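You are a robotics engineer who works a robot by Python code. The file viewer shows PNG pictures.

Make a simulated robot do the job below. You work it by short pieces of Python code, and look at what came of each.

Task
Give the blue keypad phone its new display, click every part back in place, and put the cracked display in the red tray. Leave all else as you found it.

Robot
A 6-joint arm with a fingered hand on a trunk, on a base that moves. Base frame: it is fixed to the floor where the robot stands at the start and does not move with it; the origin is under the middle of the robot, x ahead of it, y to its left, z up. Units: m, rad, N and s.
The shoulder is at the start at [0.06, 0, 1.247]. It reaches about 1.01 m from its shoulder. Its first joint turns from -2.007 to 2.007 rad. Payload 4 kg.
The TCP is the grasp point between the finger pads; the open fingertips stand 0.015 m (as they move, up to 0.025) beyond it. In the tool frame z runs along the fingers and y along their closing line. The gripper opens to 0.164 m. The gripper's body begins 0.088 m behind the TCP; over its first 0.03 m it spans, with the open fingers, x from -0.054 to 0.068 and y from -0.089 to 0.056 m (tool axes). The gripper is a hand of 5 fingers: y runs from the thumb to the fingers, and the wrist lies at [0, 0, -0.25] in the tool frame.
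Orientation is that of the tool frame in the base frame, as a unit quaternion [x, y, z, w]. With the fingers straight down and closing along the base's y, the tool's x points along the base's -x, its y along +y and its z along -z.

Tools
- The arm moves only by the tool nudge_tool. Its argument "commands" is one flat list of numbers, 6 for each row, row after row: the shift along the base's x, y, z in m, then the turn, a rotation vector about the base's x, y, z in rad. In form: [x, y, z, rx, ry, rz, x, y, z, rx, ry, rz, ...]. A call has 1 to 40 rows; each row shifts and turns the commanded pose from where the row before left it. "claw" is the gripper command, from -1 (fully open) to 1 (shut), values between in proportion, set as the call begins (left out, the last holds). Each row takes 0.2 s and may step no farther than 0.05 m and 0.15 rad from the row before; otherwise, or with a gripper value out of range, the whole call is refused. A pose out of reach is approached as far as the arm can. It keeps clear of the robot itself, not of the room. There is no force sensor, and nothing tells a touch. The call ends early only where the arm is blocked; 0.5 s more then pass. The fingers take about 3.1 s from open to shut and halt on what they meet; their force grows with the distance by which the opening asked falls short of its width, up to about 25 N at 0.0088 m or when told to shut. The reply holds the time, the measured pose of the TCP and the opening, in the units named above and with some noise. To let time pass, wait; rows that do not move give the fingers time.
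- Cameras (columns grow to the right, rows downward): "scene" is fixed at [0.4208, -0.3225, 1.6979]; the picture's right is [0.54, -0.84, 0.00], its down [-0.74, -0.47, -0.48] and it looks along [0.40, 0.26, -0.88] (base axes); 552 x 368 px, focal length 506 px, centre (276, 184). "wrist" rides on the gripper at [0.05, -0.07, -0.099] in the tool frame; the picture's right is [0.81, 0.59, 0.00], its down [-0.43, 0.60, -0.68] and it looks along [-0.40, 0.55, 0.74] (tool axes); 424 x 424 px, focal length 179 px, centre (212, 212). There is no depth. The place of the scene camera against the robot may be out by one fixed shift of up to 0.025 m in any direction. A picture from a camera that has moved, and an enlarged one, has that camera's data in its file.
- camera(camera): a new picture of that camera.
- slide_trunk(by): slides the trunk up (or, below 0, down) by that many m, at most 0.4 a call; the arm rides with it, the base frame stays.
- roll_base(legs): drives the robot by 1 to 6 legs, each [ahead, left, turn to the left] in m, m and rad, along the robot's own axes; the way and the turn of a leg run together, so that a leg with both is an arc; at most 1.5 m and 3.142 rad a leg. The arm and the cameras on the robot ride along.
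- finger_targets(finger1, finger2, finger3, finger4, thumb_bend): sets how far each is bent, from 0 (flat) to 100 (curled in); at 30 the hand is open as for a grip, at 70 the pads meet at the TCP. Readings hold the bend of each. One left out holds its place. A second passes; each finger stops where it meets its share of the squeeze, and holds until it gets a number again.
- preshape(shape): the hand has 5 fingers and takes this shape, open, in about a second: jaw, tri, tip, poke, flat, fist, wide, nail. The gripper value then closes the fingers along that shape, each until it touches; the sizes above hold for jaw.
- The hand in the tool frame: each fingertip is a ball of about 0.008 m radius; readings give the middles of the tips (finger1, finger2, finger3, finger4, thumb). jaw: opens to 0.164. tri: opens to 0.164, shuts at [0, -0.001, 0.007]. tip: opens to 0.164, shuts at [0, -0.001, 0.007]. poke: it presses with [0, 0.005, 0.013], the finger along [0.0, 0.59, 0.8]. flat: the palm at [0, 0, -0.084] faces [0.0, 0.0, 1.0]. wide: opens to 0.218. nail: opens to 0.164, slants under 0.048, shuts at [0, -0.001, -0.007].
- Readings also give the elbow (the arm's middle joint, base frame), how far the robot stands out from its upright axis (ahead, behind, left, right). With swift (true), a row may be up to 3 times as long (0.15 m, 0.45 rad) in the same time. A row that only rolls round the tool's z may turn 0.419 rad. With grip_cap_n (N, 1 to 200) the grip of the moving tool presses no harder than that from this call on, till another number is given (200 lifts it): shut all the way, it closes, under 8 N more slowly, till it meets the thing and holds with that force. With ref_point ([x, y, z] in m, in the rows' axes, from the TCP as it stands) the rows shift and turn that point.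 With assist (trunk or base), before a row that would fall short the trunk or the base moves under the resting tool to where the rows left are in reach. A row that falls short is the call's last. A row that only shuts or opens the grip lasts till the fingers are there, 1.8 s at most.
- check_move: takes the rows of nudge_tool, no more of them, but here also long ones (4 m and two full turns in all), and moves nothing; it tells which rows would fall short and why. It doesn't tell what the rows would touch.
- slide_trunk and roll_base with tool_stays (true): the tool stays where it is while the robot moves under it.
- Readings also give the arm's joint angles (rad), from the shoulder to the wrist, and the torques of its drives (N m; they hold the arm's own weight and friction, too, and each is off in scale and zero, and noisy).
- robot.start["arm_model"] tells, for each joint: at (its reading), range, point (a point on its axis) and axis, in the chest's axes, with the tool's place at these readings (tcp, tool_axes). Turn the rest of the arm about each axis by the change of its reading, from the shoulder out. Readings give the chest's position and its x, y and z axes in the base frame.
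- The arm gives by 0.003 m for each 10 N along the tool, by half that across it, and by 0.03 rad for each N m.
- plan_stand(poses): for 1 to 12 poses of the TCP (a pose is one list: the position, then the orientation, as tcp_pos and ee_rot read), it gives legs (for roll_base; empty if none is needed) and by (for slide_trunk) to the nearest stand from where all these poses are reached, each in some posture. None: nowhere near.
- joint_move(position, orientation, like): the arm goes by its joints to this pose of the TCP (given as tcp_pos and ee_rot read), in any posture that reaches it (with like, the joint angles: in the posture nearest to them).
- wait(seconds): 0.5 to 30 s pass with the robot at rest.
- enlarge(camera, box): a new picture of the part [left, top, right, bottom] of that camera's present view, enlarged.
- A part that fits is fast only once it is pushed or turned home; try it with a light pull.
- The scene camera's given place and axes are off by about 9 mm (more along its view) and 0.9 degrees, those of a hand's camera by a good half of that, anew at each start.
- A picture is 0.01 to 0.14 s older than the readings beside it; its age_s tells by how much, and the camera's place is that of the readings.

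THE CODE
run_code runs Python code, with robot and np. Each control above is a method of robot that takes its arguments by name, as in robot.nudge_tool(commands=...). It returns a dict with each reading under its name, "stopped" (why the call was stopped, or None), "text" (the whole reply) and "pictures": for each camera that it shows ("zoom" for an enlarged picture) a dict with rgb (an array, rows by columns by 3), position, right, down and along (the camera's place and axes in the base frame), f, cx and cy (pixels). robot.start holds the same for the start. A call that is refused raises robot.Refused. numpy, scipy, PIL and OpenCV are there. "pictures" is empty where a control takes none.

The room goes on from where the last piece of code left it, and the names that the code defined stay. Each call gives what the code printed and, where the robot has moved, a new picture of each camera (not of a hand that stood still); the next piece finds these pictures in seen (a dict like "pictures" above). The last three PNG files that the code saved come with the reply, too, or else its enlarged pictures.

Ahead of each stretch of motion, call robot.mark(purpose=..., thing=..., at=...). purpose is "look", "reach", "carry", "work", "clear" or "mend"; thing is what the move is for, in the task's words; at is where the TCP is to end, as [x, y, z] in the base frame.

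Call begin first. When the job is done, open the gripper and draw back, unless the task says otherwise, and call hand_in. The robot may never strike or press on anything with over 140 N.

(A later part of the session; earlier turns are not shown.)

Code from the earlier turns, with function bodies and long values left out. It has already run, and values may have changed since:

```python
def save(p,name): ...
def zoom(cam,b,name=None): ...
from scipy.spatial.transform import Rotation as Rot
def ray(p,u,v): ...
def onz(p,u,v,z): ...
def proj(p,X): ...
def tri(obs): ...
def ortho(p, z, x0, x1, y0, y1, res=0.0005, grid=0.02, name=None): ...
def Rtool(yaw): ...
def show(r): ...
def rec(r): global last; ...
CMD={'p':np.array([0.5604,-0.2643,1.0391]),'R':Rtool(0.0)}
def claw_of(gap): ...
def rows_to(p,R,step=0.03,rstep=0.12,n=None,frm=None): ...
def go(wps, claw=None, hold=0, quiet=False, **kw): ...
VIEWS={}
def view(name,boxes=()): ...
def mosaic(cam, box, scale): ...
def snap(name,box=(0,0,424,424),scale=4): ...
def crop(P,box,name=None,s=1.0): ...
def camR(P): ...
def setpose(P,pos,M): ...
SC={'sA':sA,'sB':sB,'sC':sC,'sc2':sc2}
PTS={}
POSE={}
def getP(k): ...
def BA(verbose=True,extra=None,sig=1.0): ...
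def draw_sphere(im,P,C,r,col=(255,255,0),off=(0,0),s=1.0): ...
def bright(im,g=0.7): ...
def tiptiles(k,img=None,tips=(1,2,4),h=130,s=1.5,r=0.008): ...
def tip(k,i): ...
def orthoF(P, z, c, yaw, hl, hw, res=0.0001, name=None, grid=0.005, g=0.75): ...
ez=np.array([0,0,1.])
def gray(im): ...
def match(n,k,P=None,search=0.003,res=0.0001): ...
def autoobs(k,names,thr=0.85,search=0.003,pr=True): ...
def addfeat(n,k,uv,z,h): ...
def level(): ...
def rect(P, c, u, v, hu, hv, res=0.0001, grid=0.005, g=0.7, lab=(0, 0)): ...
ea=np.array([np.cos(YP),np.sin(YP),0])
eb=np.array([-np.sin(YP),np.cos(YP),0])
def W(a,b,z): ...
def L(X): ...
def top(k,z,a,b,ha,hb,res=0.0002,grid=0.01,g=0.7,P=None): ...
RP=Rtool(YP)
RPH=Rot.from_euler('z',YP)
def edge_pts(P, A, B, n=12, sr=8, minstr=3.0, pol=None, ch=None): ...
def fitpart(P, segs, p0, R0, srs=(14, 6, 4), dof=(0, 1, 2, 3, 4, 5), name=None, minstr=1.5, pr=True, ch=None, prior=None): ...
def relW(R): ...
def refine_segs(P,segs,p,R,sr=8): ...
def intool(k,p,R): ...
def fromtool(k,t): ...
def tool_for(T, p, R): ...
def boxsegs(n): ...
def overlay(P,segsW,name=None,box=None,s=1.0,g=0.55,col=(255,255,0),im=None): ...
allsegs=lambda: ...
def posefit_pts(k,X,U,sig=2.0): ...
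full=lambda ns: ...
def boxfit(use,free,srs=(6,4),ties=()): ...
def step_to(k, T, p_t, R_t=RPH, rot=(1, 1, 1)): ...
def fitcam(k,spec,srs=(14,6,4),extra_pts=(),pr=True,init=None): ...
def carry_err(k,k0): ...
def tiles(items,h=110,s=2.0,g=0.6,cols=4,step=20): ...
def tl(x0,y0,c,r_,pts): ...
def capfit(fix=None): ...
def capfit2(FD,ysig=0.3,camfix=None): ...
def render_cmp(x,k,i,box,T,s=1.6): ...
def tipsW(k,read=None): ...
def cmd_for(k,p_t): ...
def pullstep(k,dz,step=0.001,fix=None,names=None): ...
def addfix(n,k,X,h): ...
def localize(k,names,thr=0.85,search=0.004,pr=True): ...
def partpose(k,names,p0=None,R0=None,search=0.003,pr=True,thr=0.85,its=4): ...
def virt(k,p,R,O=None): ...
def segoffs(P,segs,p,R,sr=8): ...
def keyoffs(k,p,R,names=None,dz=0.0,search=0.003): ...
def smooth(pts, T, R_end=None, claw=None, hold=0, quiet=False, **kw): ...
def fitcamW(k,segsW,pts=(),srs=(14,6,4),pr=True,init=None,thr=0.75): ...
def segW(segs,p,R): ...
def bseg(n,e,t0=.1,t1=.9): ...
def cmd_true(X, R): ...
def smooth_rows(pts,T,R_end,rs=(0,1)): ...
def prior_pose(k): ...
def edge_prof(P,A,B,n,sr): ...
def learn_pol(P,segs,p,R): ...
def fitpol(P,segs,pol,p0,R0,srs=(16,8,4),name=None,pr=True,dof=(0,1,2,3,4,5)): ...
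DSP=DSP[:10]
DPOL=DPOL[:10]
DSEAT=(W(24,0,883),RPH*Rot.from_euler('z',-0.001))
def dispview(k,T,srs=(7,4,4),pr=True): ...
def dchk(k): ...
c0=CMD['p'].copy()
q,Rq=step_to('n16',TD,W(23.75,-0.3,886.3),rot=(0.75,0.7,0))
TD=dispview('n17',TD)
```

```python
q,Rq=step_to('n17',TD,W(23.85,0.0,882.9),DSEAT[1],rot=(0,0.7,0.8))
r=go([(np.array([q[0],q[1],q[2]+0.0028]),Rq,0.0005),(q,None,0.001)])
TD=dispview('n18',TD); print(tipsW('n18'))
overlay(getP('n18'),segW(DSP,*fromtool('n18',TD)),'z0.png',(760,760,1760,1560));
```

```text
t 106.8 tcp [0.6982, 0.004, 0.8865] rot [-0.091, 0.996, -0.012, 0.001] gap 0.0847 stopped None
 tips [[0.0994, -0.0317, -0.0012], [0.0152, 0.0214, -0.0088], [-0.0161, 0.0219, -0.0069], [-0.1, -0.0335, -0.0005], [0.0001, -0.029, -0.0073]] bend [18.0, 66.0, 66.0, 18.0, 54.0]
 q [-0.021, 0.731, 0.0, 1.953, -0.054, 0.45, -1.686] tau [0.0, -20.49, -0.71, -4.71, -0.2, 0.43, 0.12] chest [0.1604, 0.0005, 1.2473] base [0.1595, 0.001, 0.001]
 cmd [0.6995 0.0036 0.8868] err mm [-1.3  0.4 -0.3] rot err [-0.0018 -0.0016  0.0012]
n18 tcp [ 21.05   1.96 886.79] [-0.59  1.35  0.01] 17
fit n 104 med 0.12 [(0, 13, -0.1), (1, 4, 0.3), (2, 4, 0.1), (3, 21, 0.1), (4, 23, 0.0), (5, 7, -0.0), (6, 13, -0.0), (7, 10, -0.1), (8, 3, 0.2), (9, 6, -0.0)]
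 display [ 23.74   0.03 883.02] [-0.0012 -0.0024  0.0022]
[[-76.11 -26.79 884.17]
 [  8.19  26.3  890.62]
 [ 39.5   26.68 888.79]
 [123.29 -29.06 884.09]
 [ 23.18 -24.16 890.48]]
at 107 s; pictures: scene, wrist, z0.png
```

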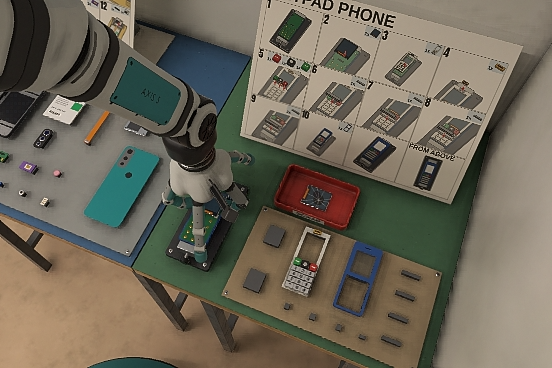

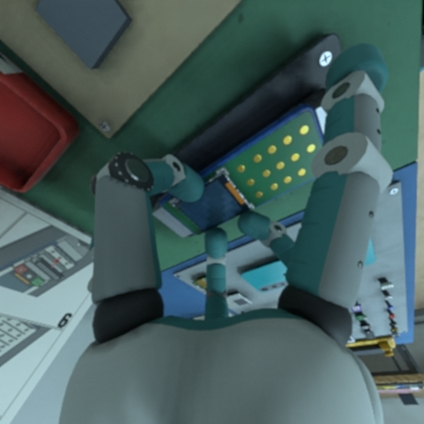

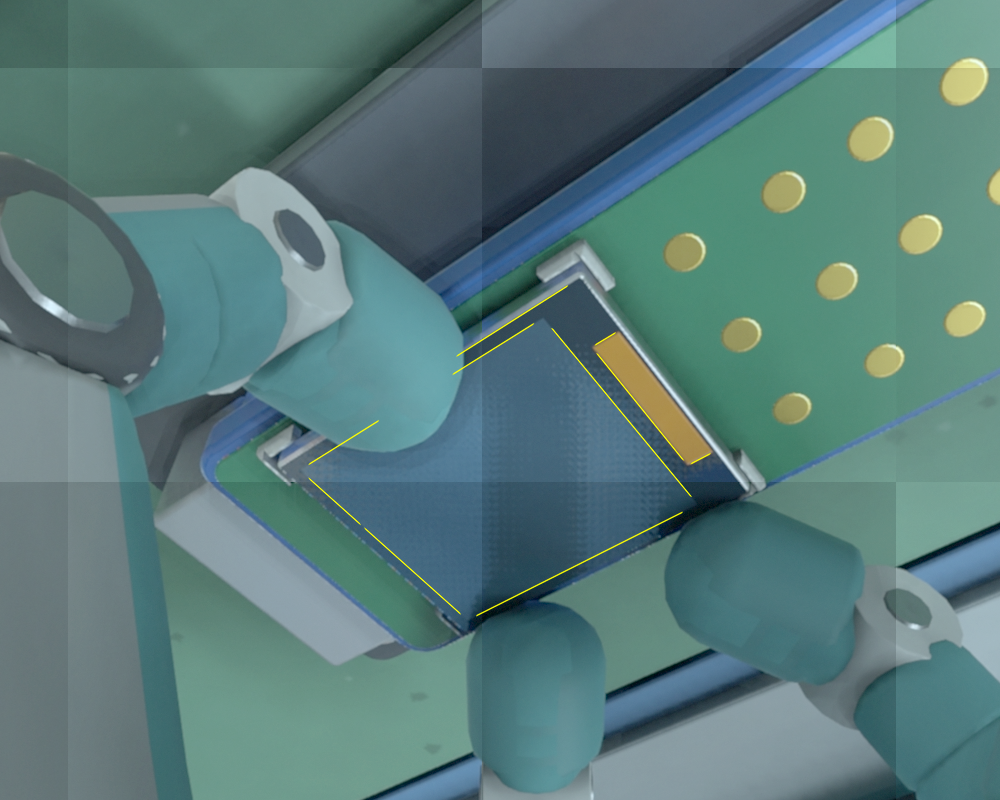

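```python
c0=CMD['p'].copy()+0.0002*ea
robot.mark(purpose='work',thing='press the new display home',at=(c0-0.004*ez).tolist())
r=go([(c0-0.004*ez,None,0.001)],hold=1)
T_=dispview('n19',TD); print(TD[0],T_[0]); print(tipsW('n19'))
r=go([(c0-0.0006*ez,None,0.0012)])
T_=dispview('n20',T_); print(T_[0]); print(tipsW('n20'))
overlay(getP('n20'),segW(DSP,*fromtool('n20',T_)),'z0.png',(760,760,1760,1560));
```

```text
t 108.5 tcp [0.6992, 0.0045, 0.8839] rot [-0.092, 0.996, -0.014, 0.003] gap 0.0877 stopped None
 tips [[0.103, -0.034, -0.0023], [0.0152, 0.0214, -0.0088], [-0.0155, 0.022, -0.0079], [-0.1057, -0.0334, -0.0055], [-0.0005, -0.0295, -0.0073]] bend [15.0, 66.0, 66.0, 13.0, 53.0]
 q [-0.021, 0.738, 0.0, 1.95, -0.061, 0.447, -1.679] tau [0.54, -17.88, -0.71, -3.9, -0.1, -0.02, 0.09] chest [0.1598, 0.0018, 1.2474] base [0.1594, 0.001, 0.001]
 cmd [0.6997 0.0036 0.8828] err mm [-0.5  0.9  1.1] rot err [-0.0055 -0.0059  0.0032]
n19 tcp [ 21.3    1.99 884.55] [-0.55  1.38  1.77] 17
fit n 50 med 0.13 [(0, 13, 0.1), (3, 21, -0.1), (4, 3, -0.1), (5, 6, -0.1), (7, 4, 0.5), (8, 2, 0.0), (9, 1, 0.1)]
 display [ 23.59  -1.6  882.53] [0.0699 0.06   0.0317]
[-0.0026847  -0.00182347  0.00382408] [-0.00227898 -0.00352239  0.00214276]
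[[-79.4  -29.24 883.08]
 [  8.39  26.31 888.29]
 [ 39.09  26.88 887.49]
 [129.29 -28.58 887.07]
 [ 24.08 -24.61 888.35]]
t 109.6 tcp [0.6989, 0.0047, 0.8846] rot [-0.093, 0.996, -0.013, 0.001] gap 0.0927 stopped None
 tips [[0.1082, -0.0352, -0.0072], [0.0153, 0.0206, -0.0078], [-0.0156, 0.0207, -0.0081], [-0.1088, -0.0354, -0.0077], [0.0004, -0.03, -0.0066]] bend [11.0, 66.0, 67.0, 10.0, 53.0]
 q [-0.023, 0.737, 0.0, 1.951, -0.056, 0.45, -1.682] tau [0.37, -21.51, -0.59, -5.01, -0.08, -0.02, 0.15] chest [0.1603, 0.0017, 1.2473] base [0.1595, 0.001, 0.001]
 cmd [0.6997 0.0036 0.8862] err mm [-0.8  1.1 -1.6] rot err [-0.0038 -0.0018  0.0052]
n20 tcp [ 21.17   2.53 885.35] [-0.77  1.89 -0.84] 18
fit n 106 med 0.1 [(0, 13, -0.0), (1, 4, 0.3), (2, 4, 0.0), (3, 21, 0.0), (4, 23, -0.0), (5, 7, -0.0), (6, 14, -0.0), (7, 10, -0.1), (8, 4, 0.3), (9, 6, 0.0)]
 display [ 23.78  -0.04 883.25] [ 0.0156 -0.0027  0.0037]
[-0.0026108  -0.0025038   0.00216427]
[[-84.77 -29.64 889.  ]
 [  8.2   26.03 888.2 ]
 [ 39.1   26.1  888.53]
 [132.23 -30.11 889.76]
 [ 23.04 -24.6  888.38]]
at 110 s; pictures: scene, wrist, z0.png
```

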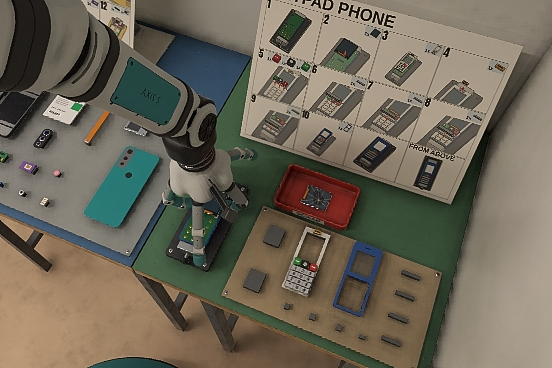

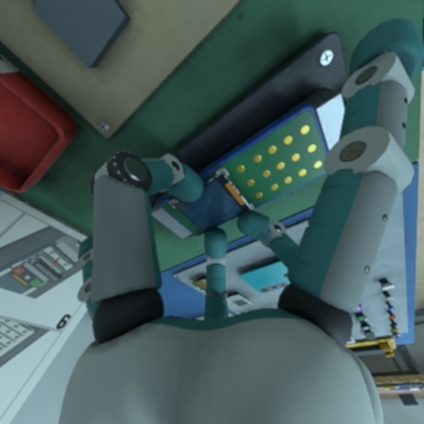

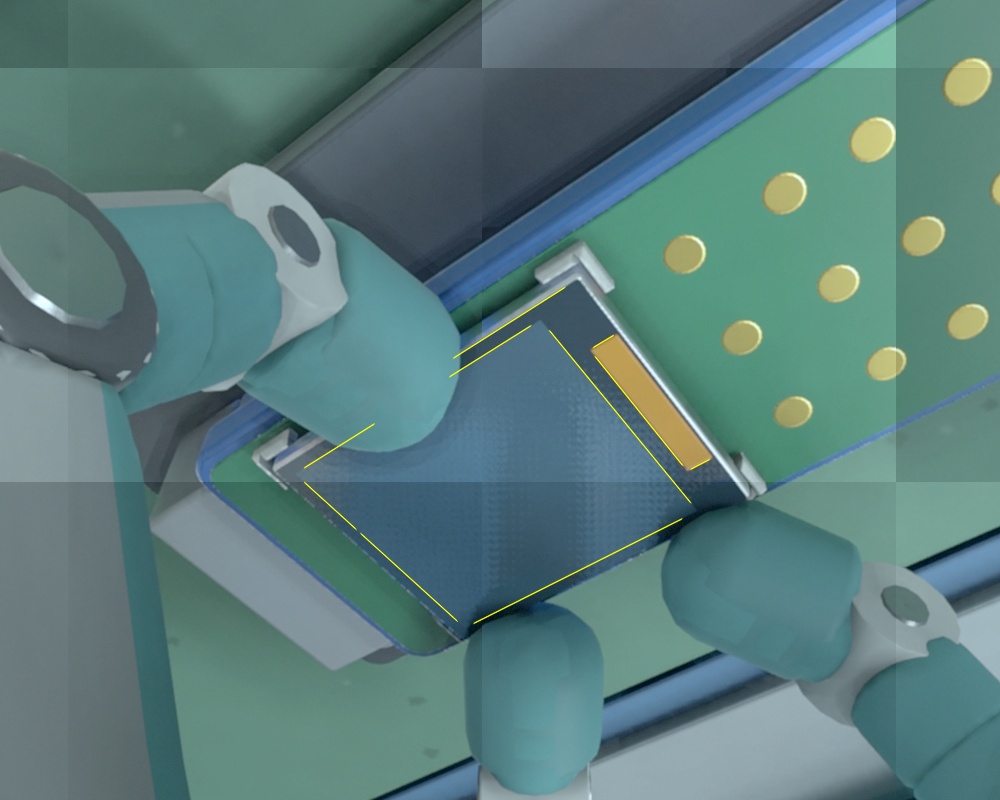

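```python
import inspect
print(list(VIEWS)); print(list(SC))
for n in ['DSP','DPOL','FRM','COV','KEYS','FK','FIXP','PADS','REFF']:
    print(n, globals().get(n))
print({n:np.round(L(p),2).tolist() for n,p in PTS.items()})
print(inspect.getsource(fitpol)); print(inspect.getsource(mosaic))
save(VIEWS['n20'],'z0.png') if False else crop(VIEWS['n20'],(0,0,2400,1800),'z0.png',0.6)
```

```text
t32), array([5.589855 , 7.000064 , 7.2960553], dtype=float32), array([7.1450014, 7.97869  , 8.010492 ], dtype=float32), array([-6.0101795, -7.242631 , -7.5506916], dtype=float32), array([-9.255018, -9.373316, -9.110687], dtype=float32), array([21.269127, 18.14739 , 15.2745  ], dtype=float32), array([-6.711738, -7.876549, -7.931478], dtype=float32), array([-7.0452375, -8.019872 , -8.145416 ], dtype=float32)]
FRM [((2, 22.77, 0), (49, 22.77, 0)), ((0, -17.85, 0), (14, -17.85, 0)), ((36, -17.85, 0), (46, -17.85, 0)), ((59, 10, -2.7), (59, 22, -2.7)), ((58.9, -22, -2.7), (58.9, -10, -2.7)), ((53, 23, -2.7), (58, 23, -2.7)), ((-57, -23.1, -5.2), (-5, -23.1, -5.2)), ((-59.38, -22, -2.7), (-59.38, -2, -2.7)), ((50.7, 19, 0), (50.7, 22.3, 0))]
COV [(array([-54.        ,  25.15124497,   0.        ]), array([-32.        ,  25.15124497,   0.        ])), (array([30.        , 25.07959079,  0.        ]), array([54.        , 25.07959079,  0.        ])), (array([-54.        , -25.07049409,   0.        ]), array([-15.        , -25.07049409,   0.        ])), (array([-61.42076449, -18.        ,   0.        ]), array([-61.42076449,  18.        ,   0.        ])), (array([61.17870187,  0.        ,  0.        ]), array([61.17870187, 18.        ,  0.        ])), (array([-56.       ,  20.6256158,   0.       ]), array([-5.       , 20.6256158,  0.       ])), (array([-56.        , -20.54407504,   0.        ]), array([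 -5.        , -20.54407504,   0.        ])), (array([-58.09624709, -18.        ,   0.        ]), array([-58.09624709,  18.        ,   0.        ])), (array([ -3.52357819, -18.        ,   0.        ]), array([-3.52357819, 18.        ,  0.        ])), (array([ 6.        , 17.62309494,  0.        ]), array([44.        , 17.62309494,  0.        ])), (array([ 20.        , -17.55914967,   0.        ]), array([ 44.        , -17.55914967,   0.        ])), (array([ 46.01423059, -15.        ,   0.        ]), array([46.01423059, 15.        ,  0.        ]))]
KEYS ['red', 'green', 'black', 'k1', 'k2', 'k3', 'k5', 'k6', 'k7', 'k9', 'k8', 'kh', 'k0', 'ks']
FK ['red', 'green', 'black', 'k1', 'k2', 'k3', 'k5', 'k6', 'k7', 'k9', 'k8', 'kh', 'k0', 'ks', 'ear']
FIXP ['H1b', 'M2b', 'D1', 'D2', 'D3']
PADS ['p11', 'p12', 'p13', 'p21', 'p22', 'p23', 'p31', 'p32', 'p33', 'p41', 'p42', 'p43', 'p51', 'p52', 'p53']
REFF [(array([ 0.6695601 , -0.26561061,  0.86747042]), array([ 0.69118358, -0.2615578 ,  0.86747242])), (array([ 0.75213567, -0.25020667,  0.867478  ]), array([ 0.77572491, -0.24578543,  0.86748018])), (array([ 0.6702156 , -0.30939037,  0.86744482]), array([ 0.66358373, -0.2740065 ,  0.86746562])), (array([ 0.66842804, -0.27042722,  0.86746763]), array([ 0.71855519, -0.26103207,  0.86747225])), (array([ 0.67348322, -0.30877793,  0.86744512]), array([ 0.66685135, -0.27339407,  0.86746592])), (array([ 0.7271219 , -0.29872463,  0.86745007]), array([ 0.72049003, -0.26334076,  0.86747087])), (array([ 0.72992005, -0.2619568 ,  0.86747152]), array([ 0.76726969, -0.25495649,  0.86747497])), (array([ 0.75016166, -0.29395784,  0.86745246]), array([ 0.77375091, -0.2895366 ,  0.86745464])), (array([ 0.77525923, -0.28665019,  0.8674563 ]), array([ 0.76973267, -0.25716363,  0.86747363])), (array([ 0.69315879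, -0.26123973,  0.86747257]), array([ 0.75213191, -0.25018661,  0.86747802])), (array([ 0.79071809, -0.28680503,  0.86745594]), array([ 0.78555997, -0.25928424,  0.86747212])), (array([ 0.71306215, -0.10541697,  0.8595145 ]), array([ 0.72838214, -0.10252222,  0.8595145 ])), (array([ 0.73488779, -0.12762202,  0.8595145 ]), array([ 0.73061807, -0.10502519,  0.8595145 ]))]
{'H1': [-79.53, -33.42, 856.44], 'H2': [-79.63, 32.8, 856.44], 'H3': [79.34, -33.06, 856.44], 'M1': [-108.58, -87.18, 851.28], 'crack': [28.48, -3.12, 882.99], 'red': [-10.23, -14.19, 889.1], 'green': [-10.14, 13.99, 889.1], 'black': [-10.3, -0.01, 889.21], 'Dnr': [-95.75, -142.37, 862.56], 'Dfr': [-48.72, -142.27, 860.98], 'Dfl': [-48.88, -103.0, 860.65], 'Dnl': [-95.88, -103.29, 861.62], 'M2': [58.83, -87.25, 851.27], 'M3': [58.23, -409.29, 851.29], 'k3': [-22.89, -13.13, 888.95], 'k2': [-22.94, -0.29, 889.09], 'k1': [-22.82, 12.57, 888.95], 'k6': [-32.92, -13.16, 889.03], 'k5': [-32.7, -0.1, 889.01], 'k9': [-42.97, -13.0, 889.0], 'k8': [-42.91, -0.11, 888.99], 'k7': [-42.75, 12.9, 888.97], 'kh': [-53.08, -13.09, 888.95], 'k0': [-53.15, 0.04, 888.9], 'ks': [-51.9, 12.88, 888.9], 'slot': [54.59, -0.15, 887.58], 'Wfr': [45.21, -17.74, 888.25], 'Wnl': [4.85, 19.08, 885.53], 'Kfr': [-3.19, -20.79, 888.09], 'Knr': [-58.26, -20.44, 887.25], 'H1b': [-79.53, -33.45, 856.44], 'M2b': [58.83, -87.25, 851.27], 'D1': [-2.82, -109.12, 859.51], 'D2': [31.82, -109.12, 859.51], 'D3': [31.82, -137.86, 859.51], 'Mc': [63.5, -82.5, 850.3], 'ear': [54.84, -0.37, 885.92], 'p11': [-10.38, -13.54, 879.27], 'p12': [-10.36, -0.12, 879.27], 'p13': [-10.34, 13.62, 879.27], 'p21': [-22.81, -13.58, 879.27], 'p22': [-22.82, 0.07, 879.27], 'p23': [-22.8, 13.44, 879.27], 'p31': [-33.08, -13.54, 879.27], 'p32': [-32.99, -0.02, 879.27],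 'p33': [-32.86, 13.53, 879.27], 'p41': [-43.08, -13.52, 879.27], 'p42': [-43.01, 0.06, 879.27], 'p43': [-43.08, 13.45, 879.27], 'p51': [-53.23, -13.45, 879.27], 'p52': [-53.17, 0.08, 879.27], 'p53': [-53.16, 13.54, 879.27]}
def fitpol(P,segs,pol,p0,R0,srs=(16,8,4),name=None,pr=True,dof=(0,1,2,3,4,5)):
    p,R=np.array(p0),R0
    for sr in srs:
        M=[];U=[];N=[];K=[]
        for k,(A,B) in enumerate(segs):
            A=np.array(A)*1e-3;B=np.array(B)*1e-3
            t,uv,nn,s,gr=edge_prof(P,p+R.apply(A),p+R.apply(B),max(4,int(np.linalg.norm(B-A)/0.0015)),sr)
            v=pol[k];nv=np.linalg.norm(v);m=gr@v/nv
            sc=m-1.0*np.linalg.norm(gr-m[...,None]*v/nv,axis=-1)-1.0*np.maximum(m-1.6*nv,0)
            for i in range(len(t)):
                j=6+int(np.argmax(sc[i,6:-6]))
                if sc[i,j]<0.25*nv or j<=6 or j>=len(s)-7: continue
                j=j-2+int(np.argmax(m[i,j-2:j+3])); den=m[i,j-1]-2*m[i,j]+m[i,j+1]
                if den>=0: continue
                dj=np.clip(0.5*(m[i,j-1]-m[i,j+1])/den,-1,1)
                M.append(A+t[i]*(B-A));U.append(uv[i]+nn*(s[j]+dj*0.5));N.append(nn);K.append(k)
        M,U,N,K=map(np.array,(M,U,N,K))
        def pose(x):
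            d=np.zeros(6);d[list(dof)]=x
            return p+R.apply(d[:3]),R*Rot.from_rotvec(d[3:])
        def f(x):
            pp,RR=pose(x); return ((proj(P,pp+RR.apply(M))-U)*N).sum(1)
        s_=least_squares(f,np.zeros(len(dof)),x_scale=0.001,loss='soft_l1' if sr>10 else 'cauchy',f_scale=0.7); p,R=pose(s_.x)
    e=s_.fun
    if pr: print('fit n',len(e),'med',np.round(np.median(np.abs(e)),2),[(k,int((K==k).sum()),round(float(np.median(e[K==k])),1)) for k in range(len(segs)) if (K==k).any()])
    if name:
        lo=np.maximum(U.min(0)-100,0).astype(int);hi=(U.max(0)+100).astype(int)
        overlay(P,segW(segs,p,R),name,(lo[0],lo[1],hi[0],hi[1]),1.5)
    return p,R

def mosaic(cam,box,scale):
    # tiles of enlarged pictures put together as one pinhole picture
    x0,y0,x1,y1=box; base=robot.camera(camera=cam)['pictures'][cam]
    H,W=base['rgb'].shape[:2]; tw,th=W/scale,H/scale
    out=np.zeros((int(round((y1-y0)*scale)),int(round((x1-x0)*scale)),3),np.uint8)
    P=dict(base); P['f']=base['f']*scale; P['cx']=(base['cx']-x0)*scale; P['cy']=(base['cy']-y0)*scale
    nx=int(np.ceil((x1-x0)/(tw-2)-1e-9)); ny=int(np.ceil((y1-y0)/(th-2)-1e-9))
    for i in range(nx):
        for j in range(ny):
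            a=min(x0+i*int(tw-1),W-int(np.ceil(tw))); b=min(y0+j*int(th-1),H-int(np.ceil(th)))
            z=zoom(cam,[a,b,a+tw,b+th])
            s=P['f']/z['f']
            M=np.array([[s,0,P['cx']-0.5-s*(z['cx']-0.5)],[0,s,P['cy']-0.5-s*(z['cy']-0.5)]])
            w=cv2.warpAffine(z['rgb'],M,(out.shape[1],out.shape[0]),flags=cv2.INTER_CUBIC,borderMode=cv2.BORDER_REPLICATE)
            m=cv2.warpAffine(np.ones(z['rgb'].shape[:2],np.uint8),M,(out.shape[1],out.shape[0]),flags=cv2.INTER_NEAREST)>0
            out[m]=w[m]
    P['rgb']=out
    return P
at 110 s; pictures: z0.png
```

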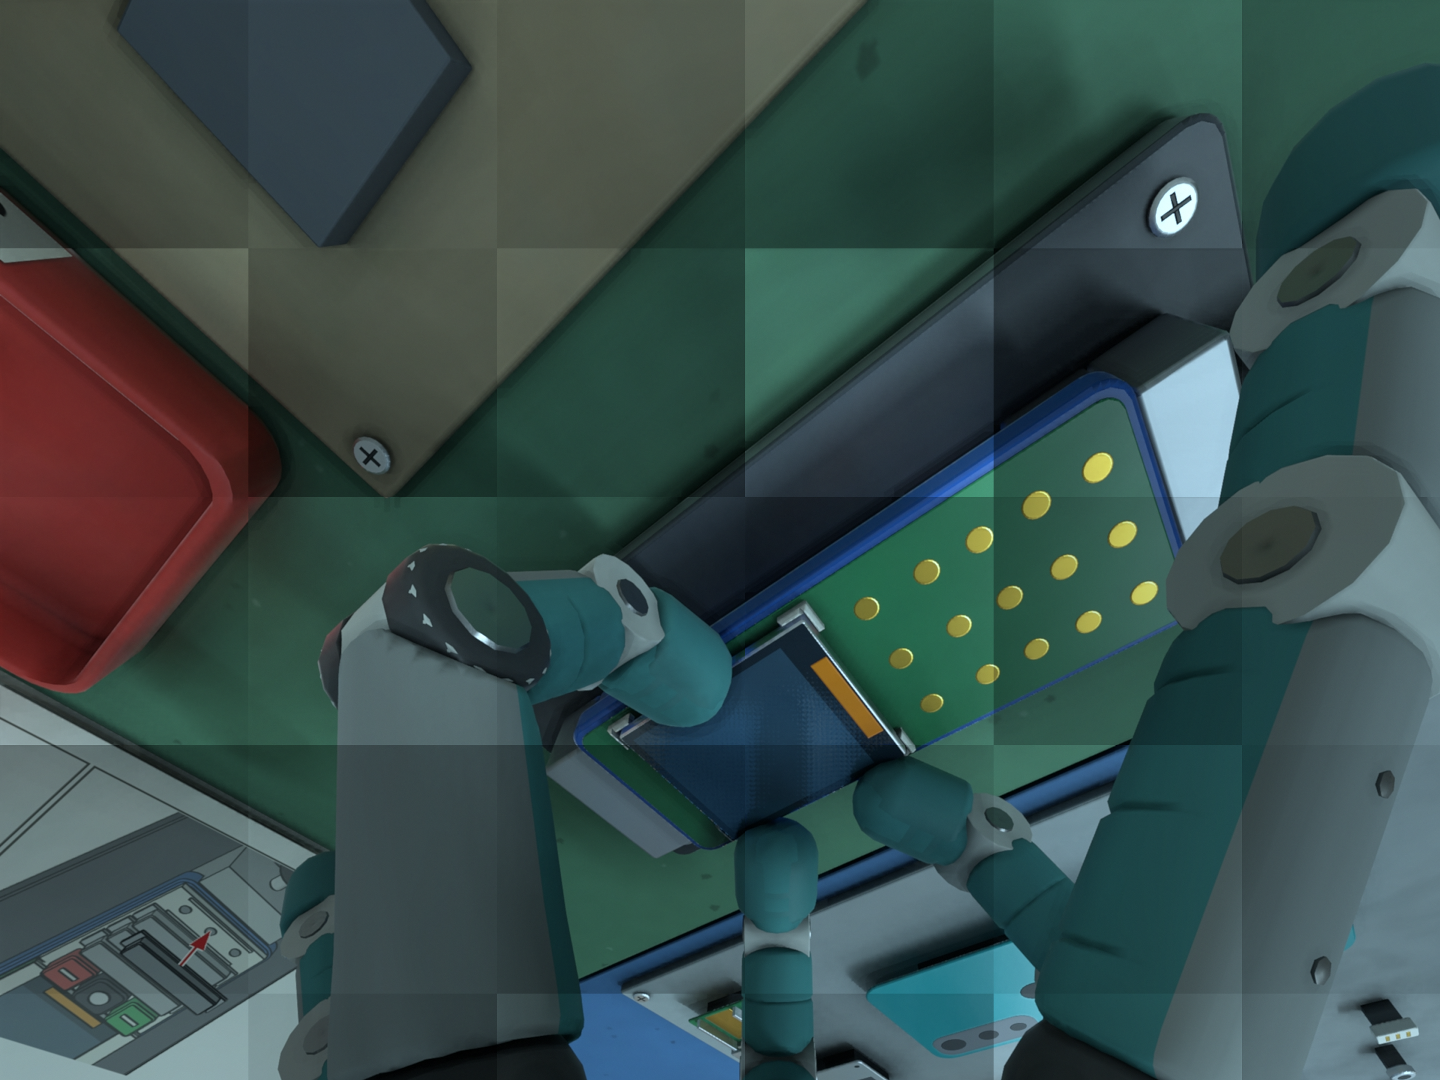

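```python
print(tipsW('n20')); show(last)
robot.mark(purpose='clear',thing='new display',at=[float(x) for x in CMD['p']])
r=go([],claw=claw_of(0.049),hold=3,grip_cap_n=25)
dchk('n21')
crop(VIEWS['n21'],(800,850,1800,1600),'z0.png',1.2)
```

```text
[[-84.77 -29.64 889.  ]
 [  8.2   26.03 888.2 ]
 [ 39.1   26.1  888.53]
 [132.23 -30.11 889.76]
 [ 23.04 -24.6  888.38]]
t 109.6 tcp [0.6989, 0.0047, 0.8846] rot [-0.093, 0.996, -0.013, 0.001] gap 0.0927 stopped None
 tips [[0.1082, -0.0352, -0.0072], [0.0153, 0.0206, -0.0078], [-0.0156, 0.0207, -0.0081], [-0.1088, -0.0354, -0.0077], [0.0004, -0.03, -0.0066]] bend [11.0, 66.0, 67.0, 10.0, 53.0]
 q [-0.023, 0.737, 0.0, 1.951, -0.056, 0.45, -1.682] tau [0.37, -21.51, -0.59, -5.01, -0.08, -0.02, 0.15] chest [0.1603, 0.0017, 1.2473] base [0.1595, 0.001, 0.001]
t 110.9 tcp [0.699, 0.0047, 0.8845] rot [-0.093, 0.996, -0.012, 0.002] gap 0.0488 stopped None
 tips [[0.1127, -0.0364, -0.0108], [0.0183, 0.0257, -0.0071], [-0.0196, 0.026, -0.0076], [-0.1117, -0.0361, -0.0109], [0.0002, -0.0328, -0.0073]] bend [0.0, 63.0, 63.0, 0.0, 51.0]
 q [-0.021, 0.737, 0.0, 1.951, -0.054, 0.449, -1.684] tau [0.26, -21.4, -0.56, -5.46, -0.18, 0.02, 0.15] chest [0.1596, 0.0011, 1.2472] base [0.1594, 0.001, 0.001]
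 cmd [0.6997 0.0036 0.8862] err mm [-0.7  1.1 -1.7] rot err [-0.0017 -0.0036  0.0052]
n21 tcp [ 21.21   2.55 885.4 ] [-0.74  1.92 -0.78]
[[  5.23  31.13 887.44]
 [ 43.13  31.4  888.02]
 [ 23.27 -27.37 889.17]]
  display [ 23.81   0.03 882.95] [ 0.0008 -0.0021  0.0042]
at 111 s; pictures: scene, wrist, z0.png
```

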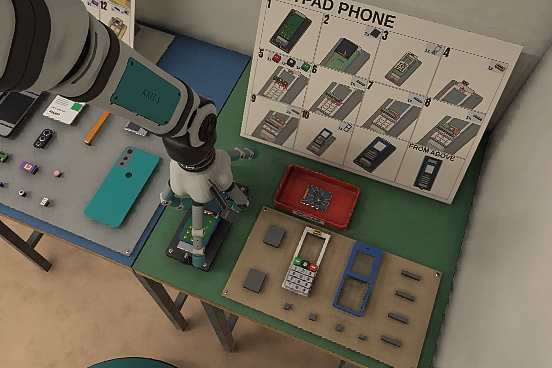

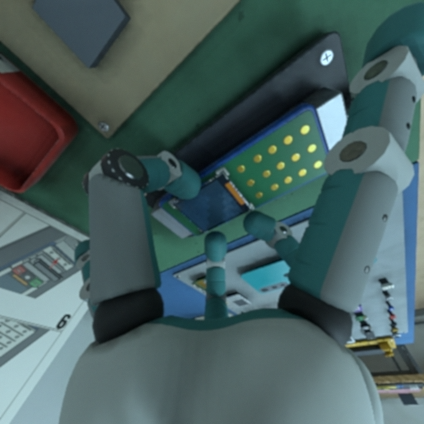

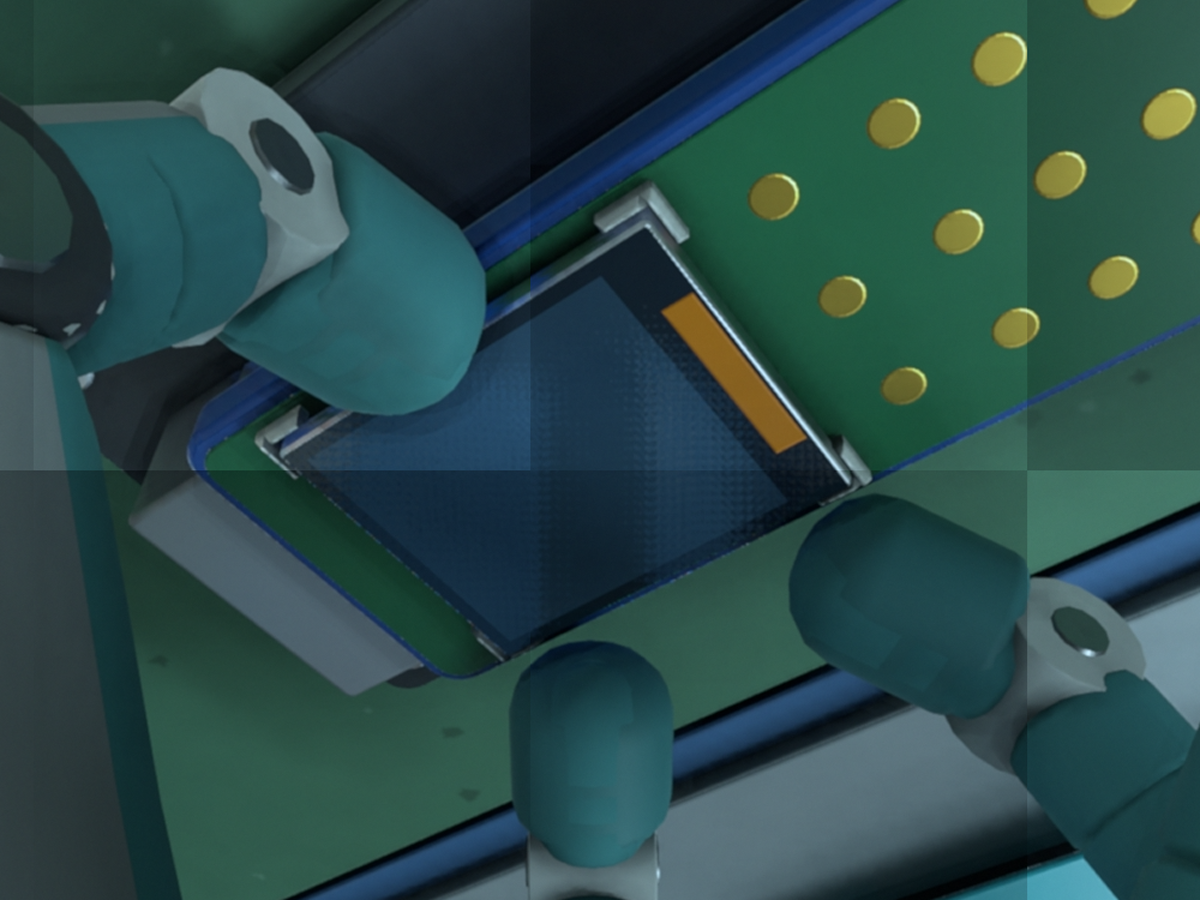

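```python
robot.mark(purpose='work',thing='new display',at=[float(x) for x in W(21.7,-1,884)])
r=go([(W(21.7,-1,894),RP,0.005)],quiet=True)
r=go([(W(21.7,-1,893),RP,0.0005),(W(21.7,-1,891),RP,0.001)],claw=claw_of(0.024),quiet=True)
r=go([(W(21.7,-1,880),RP,0.0025)],hold=2)
dchk('n22')
crop(VIEWS['n22'],(800,850,1800,1600),'z0.png',1.2)
```

```text
t 115.7 tcp [0.7007, 0.0037, 0.8867] rot [-0.092, 0.996, 0.0, 0.001] gap 0.0247 stopped None
 tips [[0.1121, -0.0369, -0.0108], [0.0109, 0.0149, -0.0095], [-0.0109, 0.0145, -0.0093], [-0.1083, -0.0354, -0.0069], [0.0005, -0.0184, -0.0089]] bend [0.0, 71.0, 71.0, 8.0, 58.0]
 q [-0.005, 0.74, 0.0, 1.939, 0.002, 0.461, -1.751] tau [0.98, -14.11, -0.43, -2.32, -0.24, -0.28, 0.11] chest [0.1584, 0.0013, 1.2475] base [0.1594, 0.001, 0.001]
 cmd [0.7001 0.0022 0.88  ] err mm [0.6 1.5 6.7] rot err [ 0.0002 -0.002  -0.0025]
n22 tcp [ 22.3    0.81 886.52] [0.25 1.89 6.52]
[[ 13.69  18.52 891.67]
 [ 35.5   18.1  891.54]
 [ 24.07 -14.79 891.15]]
  display [ 23.83  -0.1  883.08] [-0.0009  0.001   0.0028]
at 116 s; pictures: scene, wrist, z0.png
```

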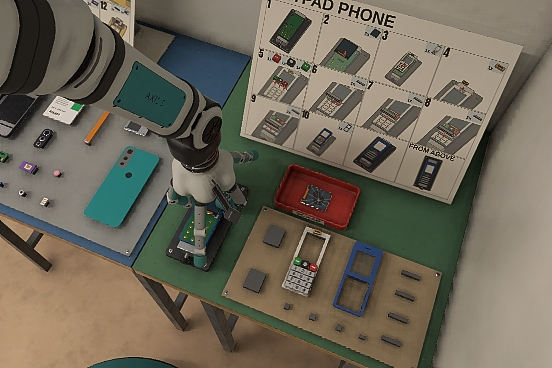

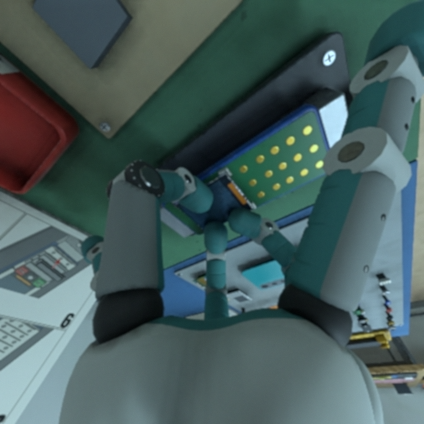

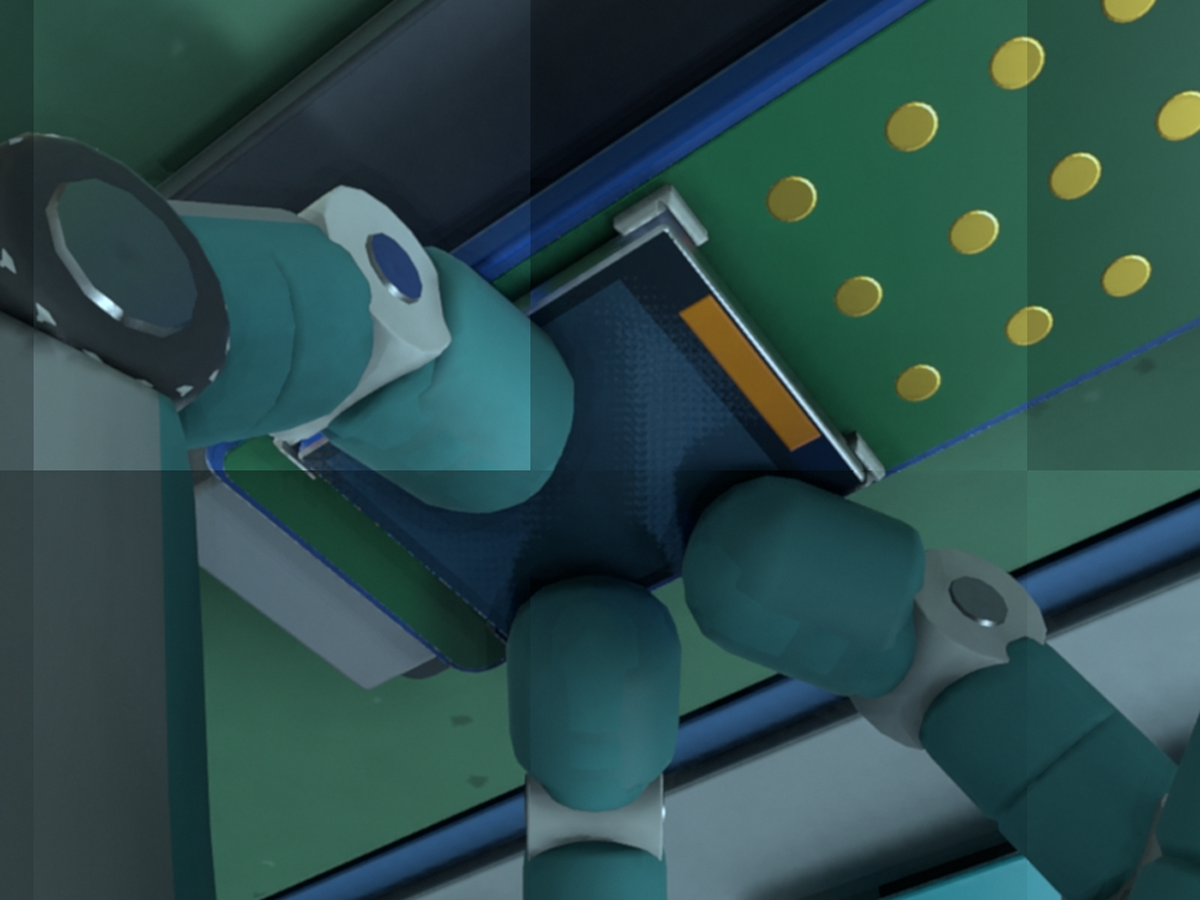

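```python
robot.mark(purpose='clear',thing='new display',at=[float(x) for x in W(21.7,-1,905)])
r=go([(W(21.7,-1,891),RP,0.004)],quiet=True)
r=go([(W(21.7,-3,905),RP,0.005)],claw=claw_of(0.051))
dchk('n23')
crop(VIEWS['n23'],(800,750,1800,1500),'z0.png',1.2)
```

```text
t 117.9 tcp [0.6999, 0.0012, 0.9059] rot [-0.091, 0.996, 0.0, -0.001] gap 0.0504 stopped None
 tips [[0.1121, -0.0369, -0.0108], [0.0203, 0.027, -0.0059], [-0.0198, 0.0271, -0.0062], [-0.1083, -0.0354, -0.0069], [-0.0002, -0.0335, -0.0062]] bend [0.0, 61.0, 61.0, 8.0, 51.0]
 q [-0.002, 0.693, 0.0, 1.957, -0.002, 0.494, -1.751] tau [0.13, -21.07, -0.58, -5.6, -0.2, -0.01, 0.18] chest [0.1604, 0.001, 1.2467] base [0.1594, 0.001, 0.001]
 cmd [0.7004 0.0002 0.905 ] err mm [-0.5  1.   0.9] rot err [-0.0002  0.002  -0.0045]
n23 tcp [ 21.58  -1.7  904.97] [-0.36  1.26 -0.03]
[[  3.64  28.14 906.52]
 [ 43.74  28.17 906.81]
 [ 24.02 -32.4  906.93]]
  display [ 23.81  -0.05 883.1 ] [ 0.0002 -0.0009  0.0029]
at 118 s; pictures: scene, wrist, z0.png
```

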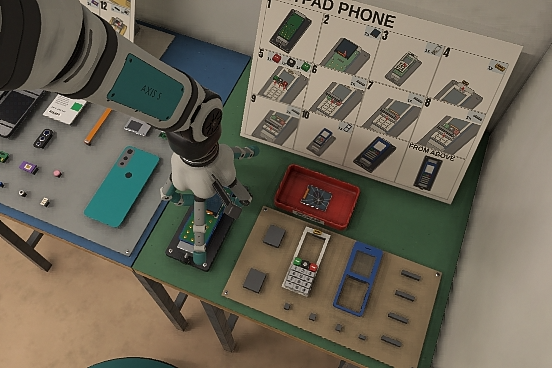

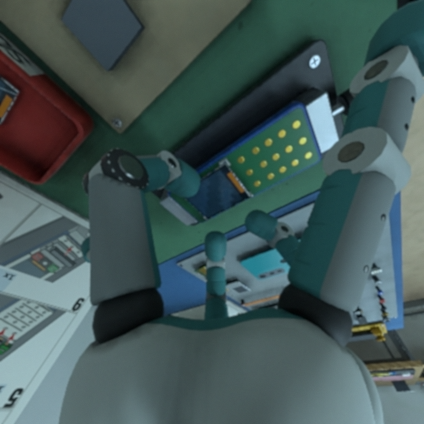

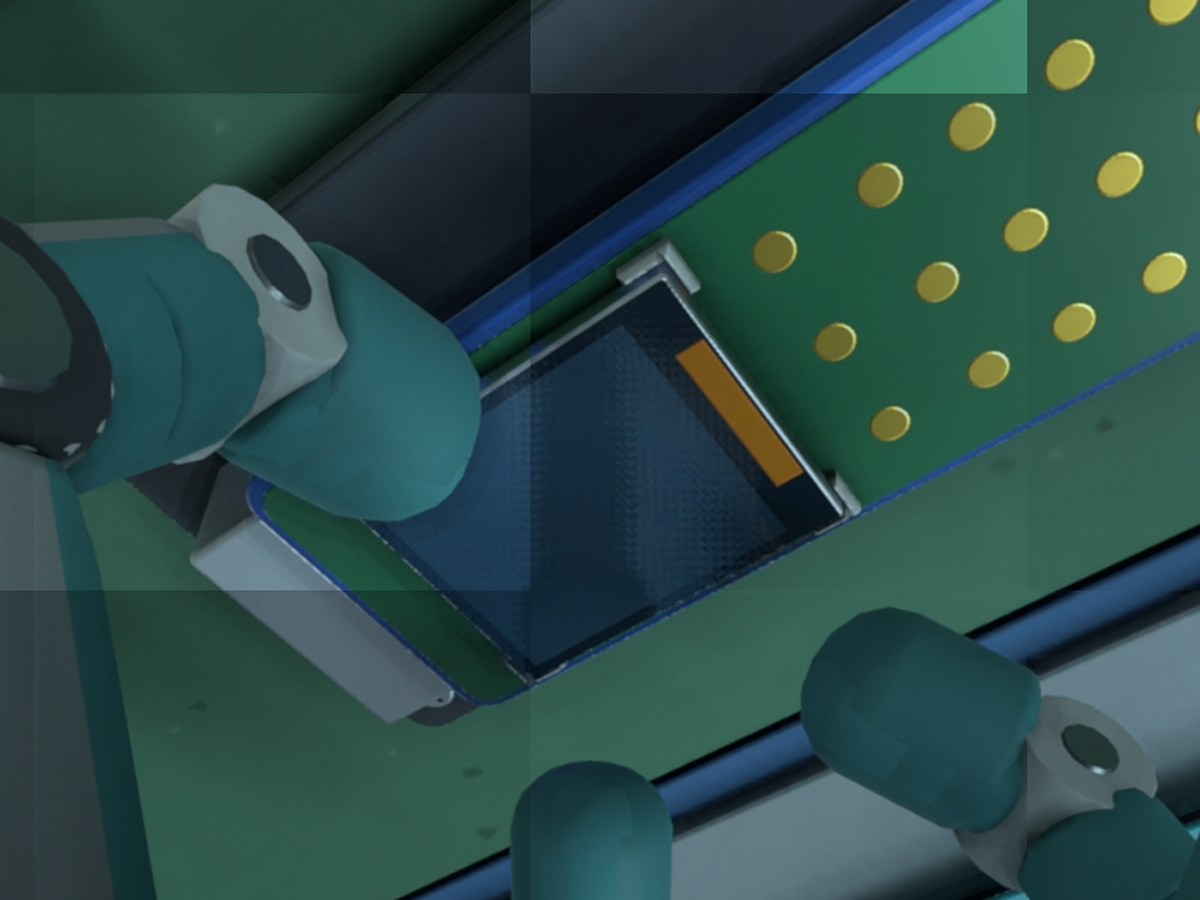

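```python
print(list(VIEWS))
for k in VIEWS:
    if k[0] in 'dn' and k in POSE:
        tp=L(POSE[k][0])
        if abs(tp[1])<30 and abs(tp[0]-22)<30:
            try:
                p,R=fitpol(getP(k),DSP,DPOL,W(23.95,0.0,883.0),RPH,srs=(7,4),pr=False)
                rd=VIEWS[k]['read']
                print(k,'t',rd['clock'],'tcp',tp,'-cmd',np.round((POSE[k][0]-VIEWS[k]['cmd'][0])*1e3,1),'gap',rd['finger_gap'],'tau2',rd['joint torques'][1],'disp',L(p),relW(R))
            except Exception as e: print(k,'x',e)
crop(VIEWS['n23'],(1100,900,1600,1400),'z0.png',2)
```

```text
['v0', 'v1', 'v2', 'v3', 'g1', 'g2', 'g3', 'c1', 'c2', 'c3', 'c4', 'f1', 'f2', 'f3', 'f4', 'f5', 'f6', 'f7', 'f8', 'f9', 'f10', 'f11', 'f12', 'f13', 'd1', 'd2', 'd3', 'd4', 'd5', 'd6', 't1', 't2', 'n1', 'n2', 'n3', 'n4', 'n5', 'n6', 'n7', 'n8', 'n9', 'n10', 'n11', 'n12', 'n13', 'n14', 'n15', 'n16', 'n17', 'n18', 'n19', 'n20', 'n21', 'n22', 'n23']
d2 t 56.8 tcp [ 21.4    1.2  903.36] -cmd [-0.5  2.2 -0. ] gap 0.0423 tau2 -20.99 disp [ 23.97  -0.1  883.06] [-0.0008  0.0003 -0.0014]
d3 t 58.3 tcp [ 21.73   0.17 887.32] -cmd [-0.3  1.9  1.3] gap 0.0425 tau2 -19.54 disp [ 24.02  -0.07 882.92] [-0.0023 -0.0013 -0.0008]
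d4 t 59.2 tcp [ 21.62   0.46 885.32] -cmd [-0.3  1.5 -0.7] gap 0.0491 tau2 -21.96 disp [ 23.97   0.15 882.94] [-0.0015 -0.0021 -0.0005]
d5 t 60.5 tcp [ 21.99   1.24 885.15] -cmd [-0.1  2.4  0.1] gap 0.0395 tau2 -20.84 disp [ 24.06  -0.31 882.88] [-0.0008 -0.0016 -0.0007]
d6 t 62.0 tcp [ 21.25   0.37 896.58] -cmd [-0.6  1.4 -0.4] gap 0.0418 tau2 -20.62 disp [ 21.02  -5.21 889.14] [-0.0522  0.1308 -0.0108]
n5 t 83.6 tcp [ 22.16   3.09 892.08] -cmd [-0.9  1.9 -0.5] gap 0.0867 tau2 -20.78 disp [ 26.71   3.45 875.87] [ 0.1355 -0.0035  0.001 ]
n6 t 84.2 tcp [ 22.2    3.34 888.44] -cmd [-1.1  2.2 -0.2] gap 0.0867 tau2 -21.0 disp [ 23.77  -1.81 884.89] [0.0052 0.0392 0.0066]
n7 t 85.3 tcp [ 22.97   2.95 886.22] -cmd [-0.6  2.   0.6] gap 0.0906 tau2 -20.57 disp [ 24.32  -0.38 884.06] [ 0.0021 -0.0171 -0.0006]
n8 t 86.1 tcp [ 22.86   3.04 885.49] -cmd [-0.5  2.   1.9] gap 0.0954 tau2 -17.93 disp [ 24.23  -0.39 883.51] [ 0.0062 -0.0179  0.0001]
n9 t 87.1 tcp [ 22.28   3.17 884.71] -cmd [-1.1  2.  -1.1] gap 0.0454 tau2 -21.38 disp [ 23.85   0.3  882.95] [-0.0011 -0.0024 -0.0038]
n10 t 89.5 tcp [ 22.29  -1.49 891.13] -cmd [-0.4  1.6 -0.4] gap 0.0235 tau2 -21.65 disp [ 23.79  -0.04 883.11] [ 0.0006  0.0001 -0.0026]
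n11 t 91.2 tcp [ 22.84  -1.23 887.05] -cmd [0.1 2.  2.7] gap 0.0246 tau2 -17.11 disp [ 23.87  -0.02 883.04] [-0.0019  0.0007 -0.0021]
n12 t 95.5 tcp [ 21.13   0.61 885.8 ] -cmd [-1.   1.5 -0. ] gap 0.0492 tau2 -21.58 disp [ 23.93  -0.02 883.01] [-0.0009 -0.0026 -0.0024]
n13 t 96.6 tcp [ 21.03   1.44 885.72] -cmd [-1.2  2.3 -0.1] gap 0.0403 tau2 -21.88 disp [ 23.9   -0.34 882.93] [-0.0013 -0.0018 -0.0009]
n14 t 97.7 tcp [ 21.5    1.66 886.99] -cmd [-0.8  2.6 -0. ] gap 0.0428 tau2 -21.23 disp [ 24.27  -0.3  883.93] [ 0.0049  0.0029 -0.0012]
n15 t 99.9 tcp [ 21.73   0.69 885.51] -cmd [-0.4  1.7 -0.3] gap 0.0492 tau2 -21.69 disp [ 24.32  -0.35 882.99] [-0.0013 -0.002  -0.0009]
n16 t 102.9 tcp [ 21.72   1.23 899.52] -cmd [-0.4  1.4 -0.3] gap 0.0388 tau2 -20.72 disp [-13.61 -42.49 964.03] [-1.0996  0.3811 -1.1582]
n17 t 105.3 tcp [ 20.95   1.46 890.3 ] -cmd [-0.4  1.3 -0. ] gap 0.0847 tau2 -20.84 disp [ 23.07  -3.26 887.6 ] [0.0294 0.0075 0.0177]
n18 t 106.8 tcp [ 21.05   1.96 886.79] -cmd [-0.6  1.3  0. ] gap 0.0847 tau2 -20.49 disp [ 23.74   0.03 883.02] [-0.0012 -0.0024  0.0022]
n19 t 108.5 tcp [ 21.3    1.99 884.55] -cmd [-0.5  1.4  1.8] gap 0.0877 tau2 -17.88 disp [ 23.87   0.2  882.91] [-0.0019 -0.0019  0.0039]
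n20 t 109.6 tcp [ 21.17   2.53 885.35] -cmd [-0.8  1.9 -0.8] gap 0.0927 tau2 -21.51 disp [ 23.79  -0.03 883.25] [ 0.0157 -0.0027  0.0037]
n21 t 110.9 tcp [ 21.21   2.55 885.4 ] -cmd [-0.7  1.9 -0.8] gap 0.0488 tau2 -21.4 disp [ 23.81   0.03 882.95] [ 0.0008 -0.0021  0.0042]
n22 t 115.7 tcp [ 22.3    0.81 886.52] -cmd [0.2 1.9 6.5] gap 0.0247 tau2 -14.11 disp [ 23.83  -0.1  883.08] [-0.0009  0.001   0.0028]
n23 t 117.9 tcp [ 21.58  -1.7  904.97] -cmd [-0.4  1.3 -0. ] gap 0.0504 tau2 -21.07 disp [ 23.81  -0.05 883.1 ] [ 0.0002 -0.0009  0.0029]
at 118 s; pictures: z0.png
```

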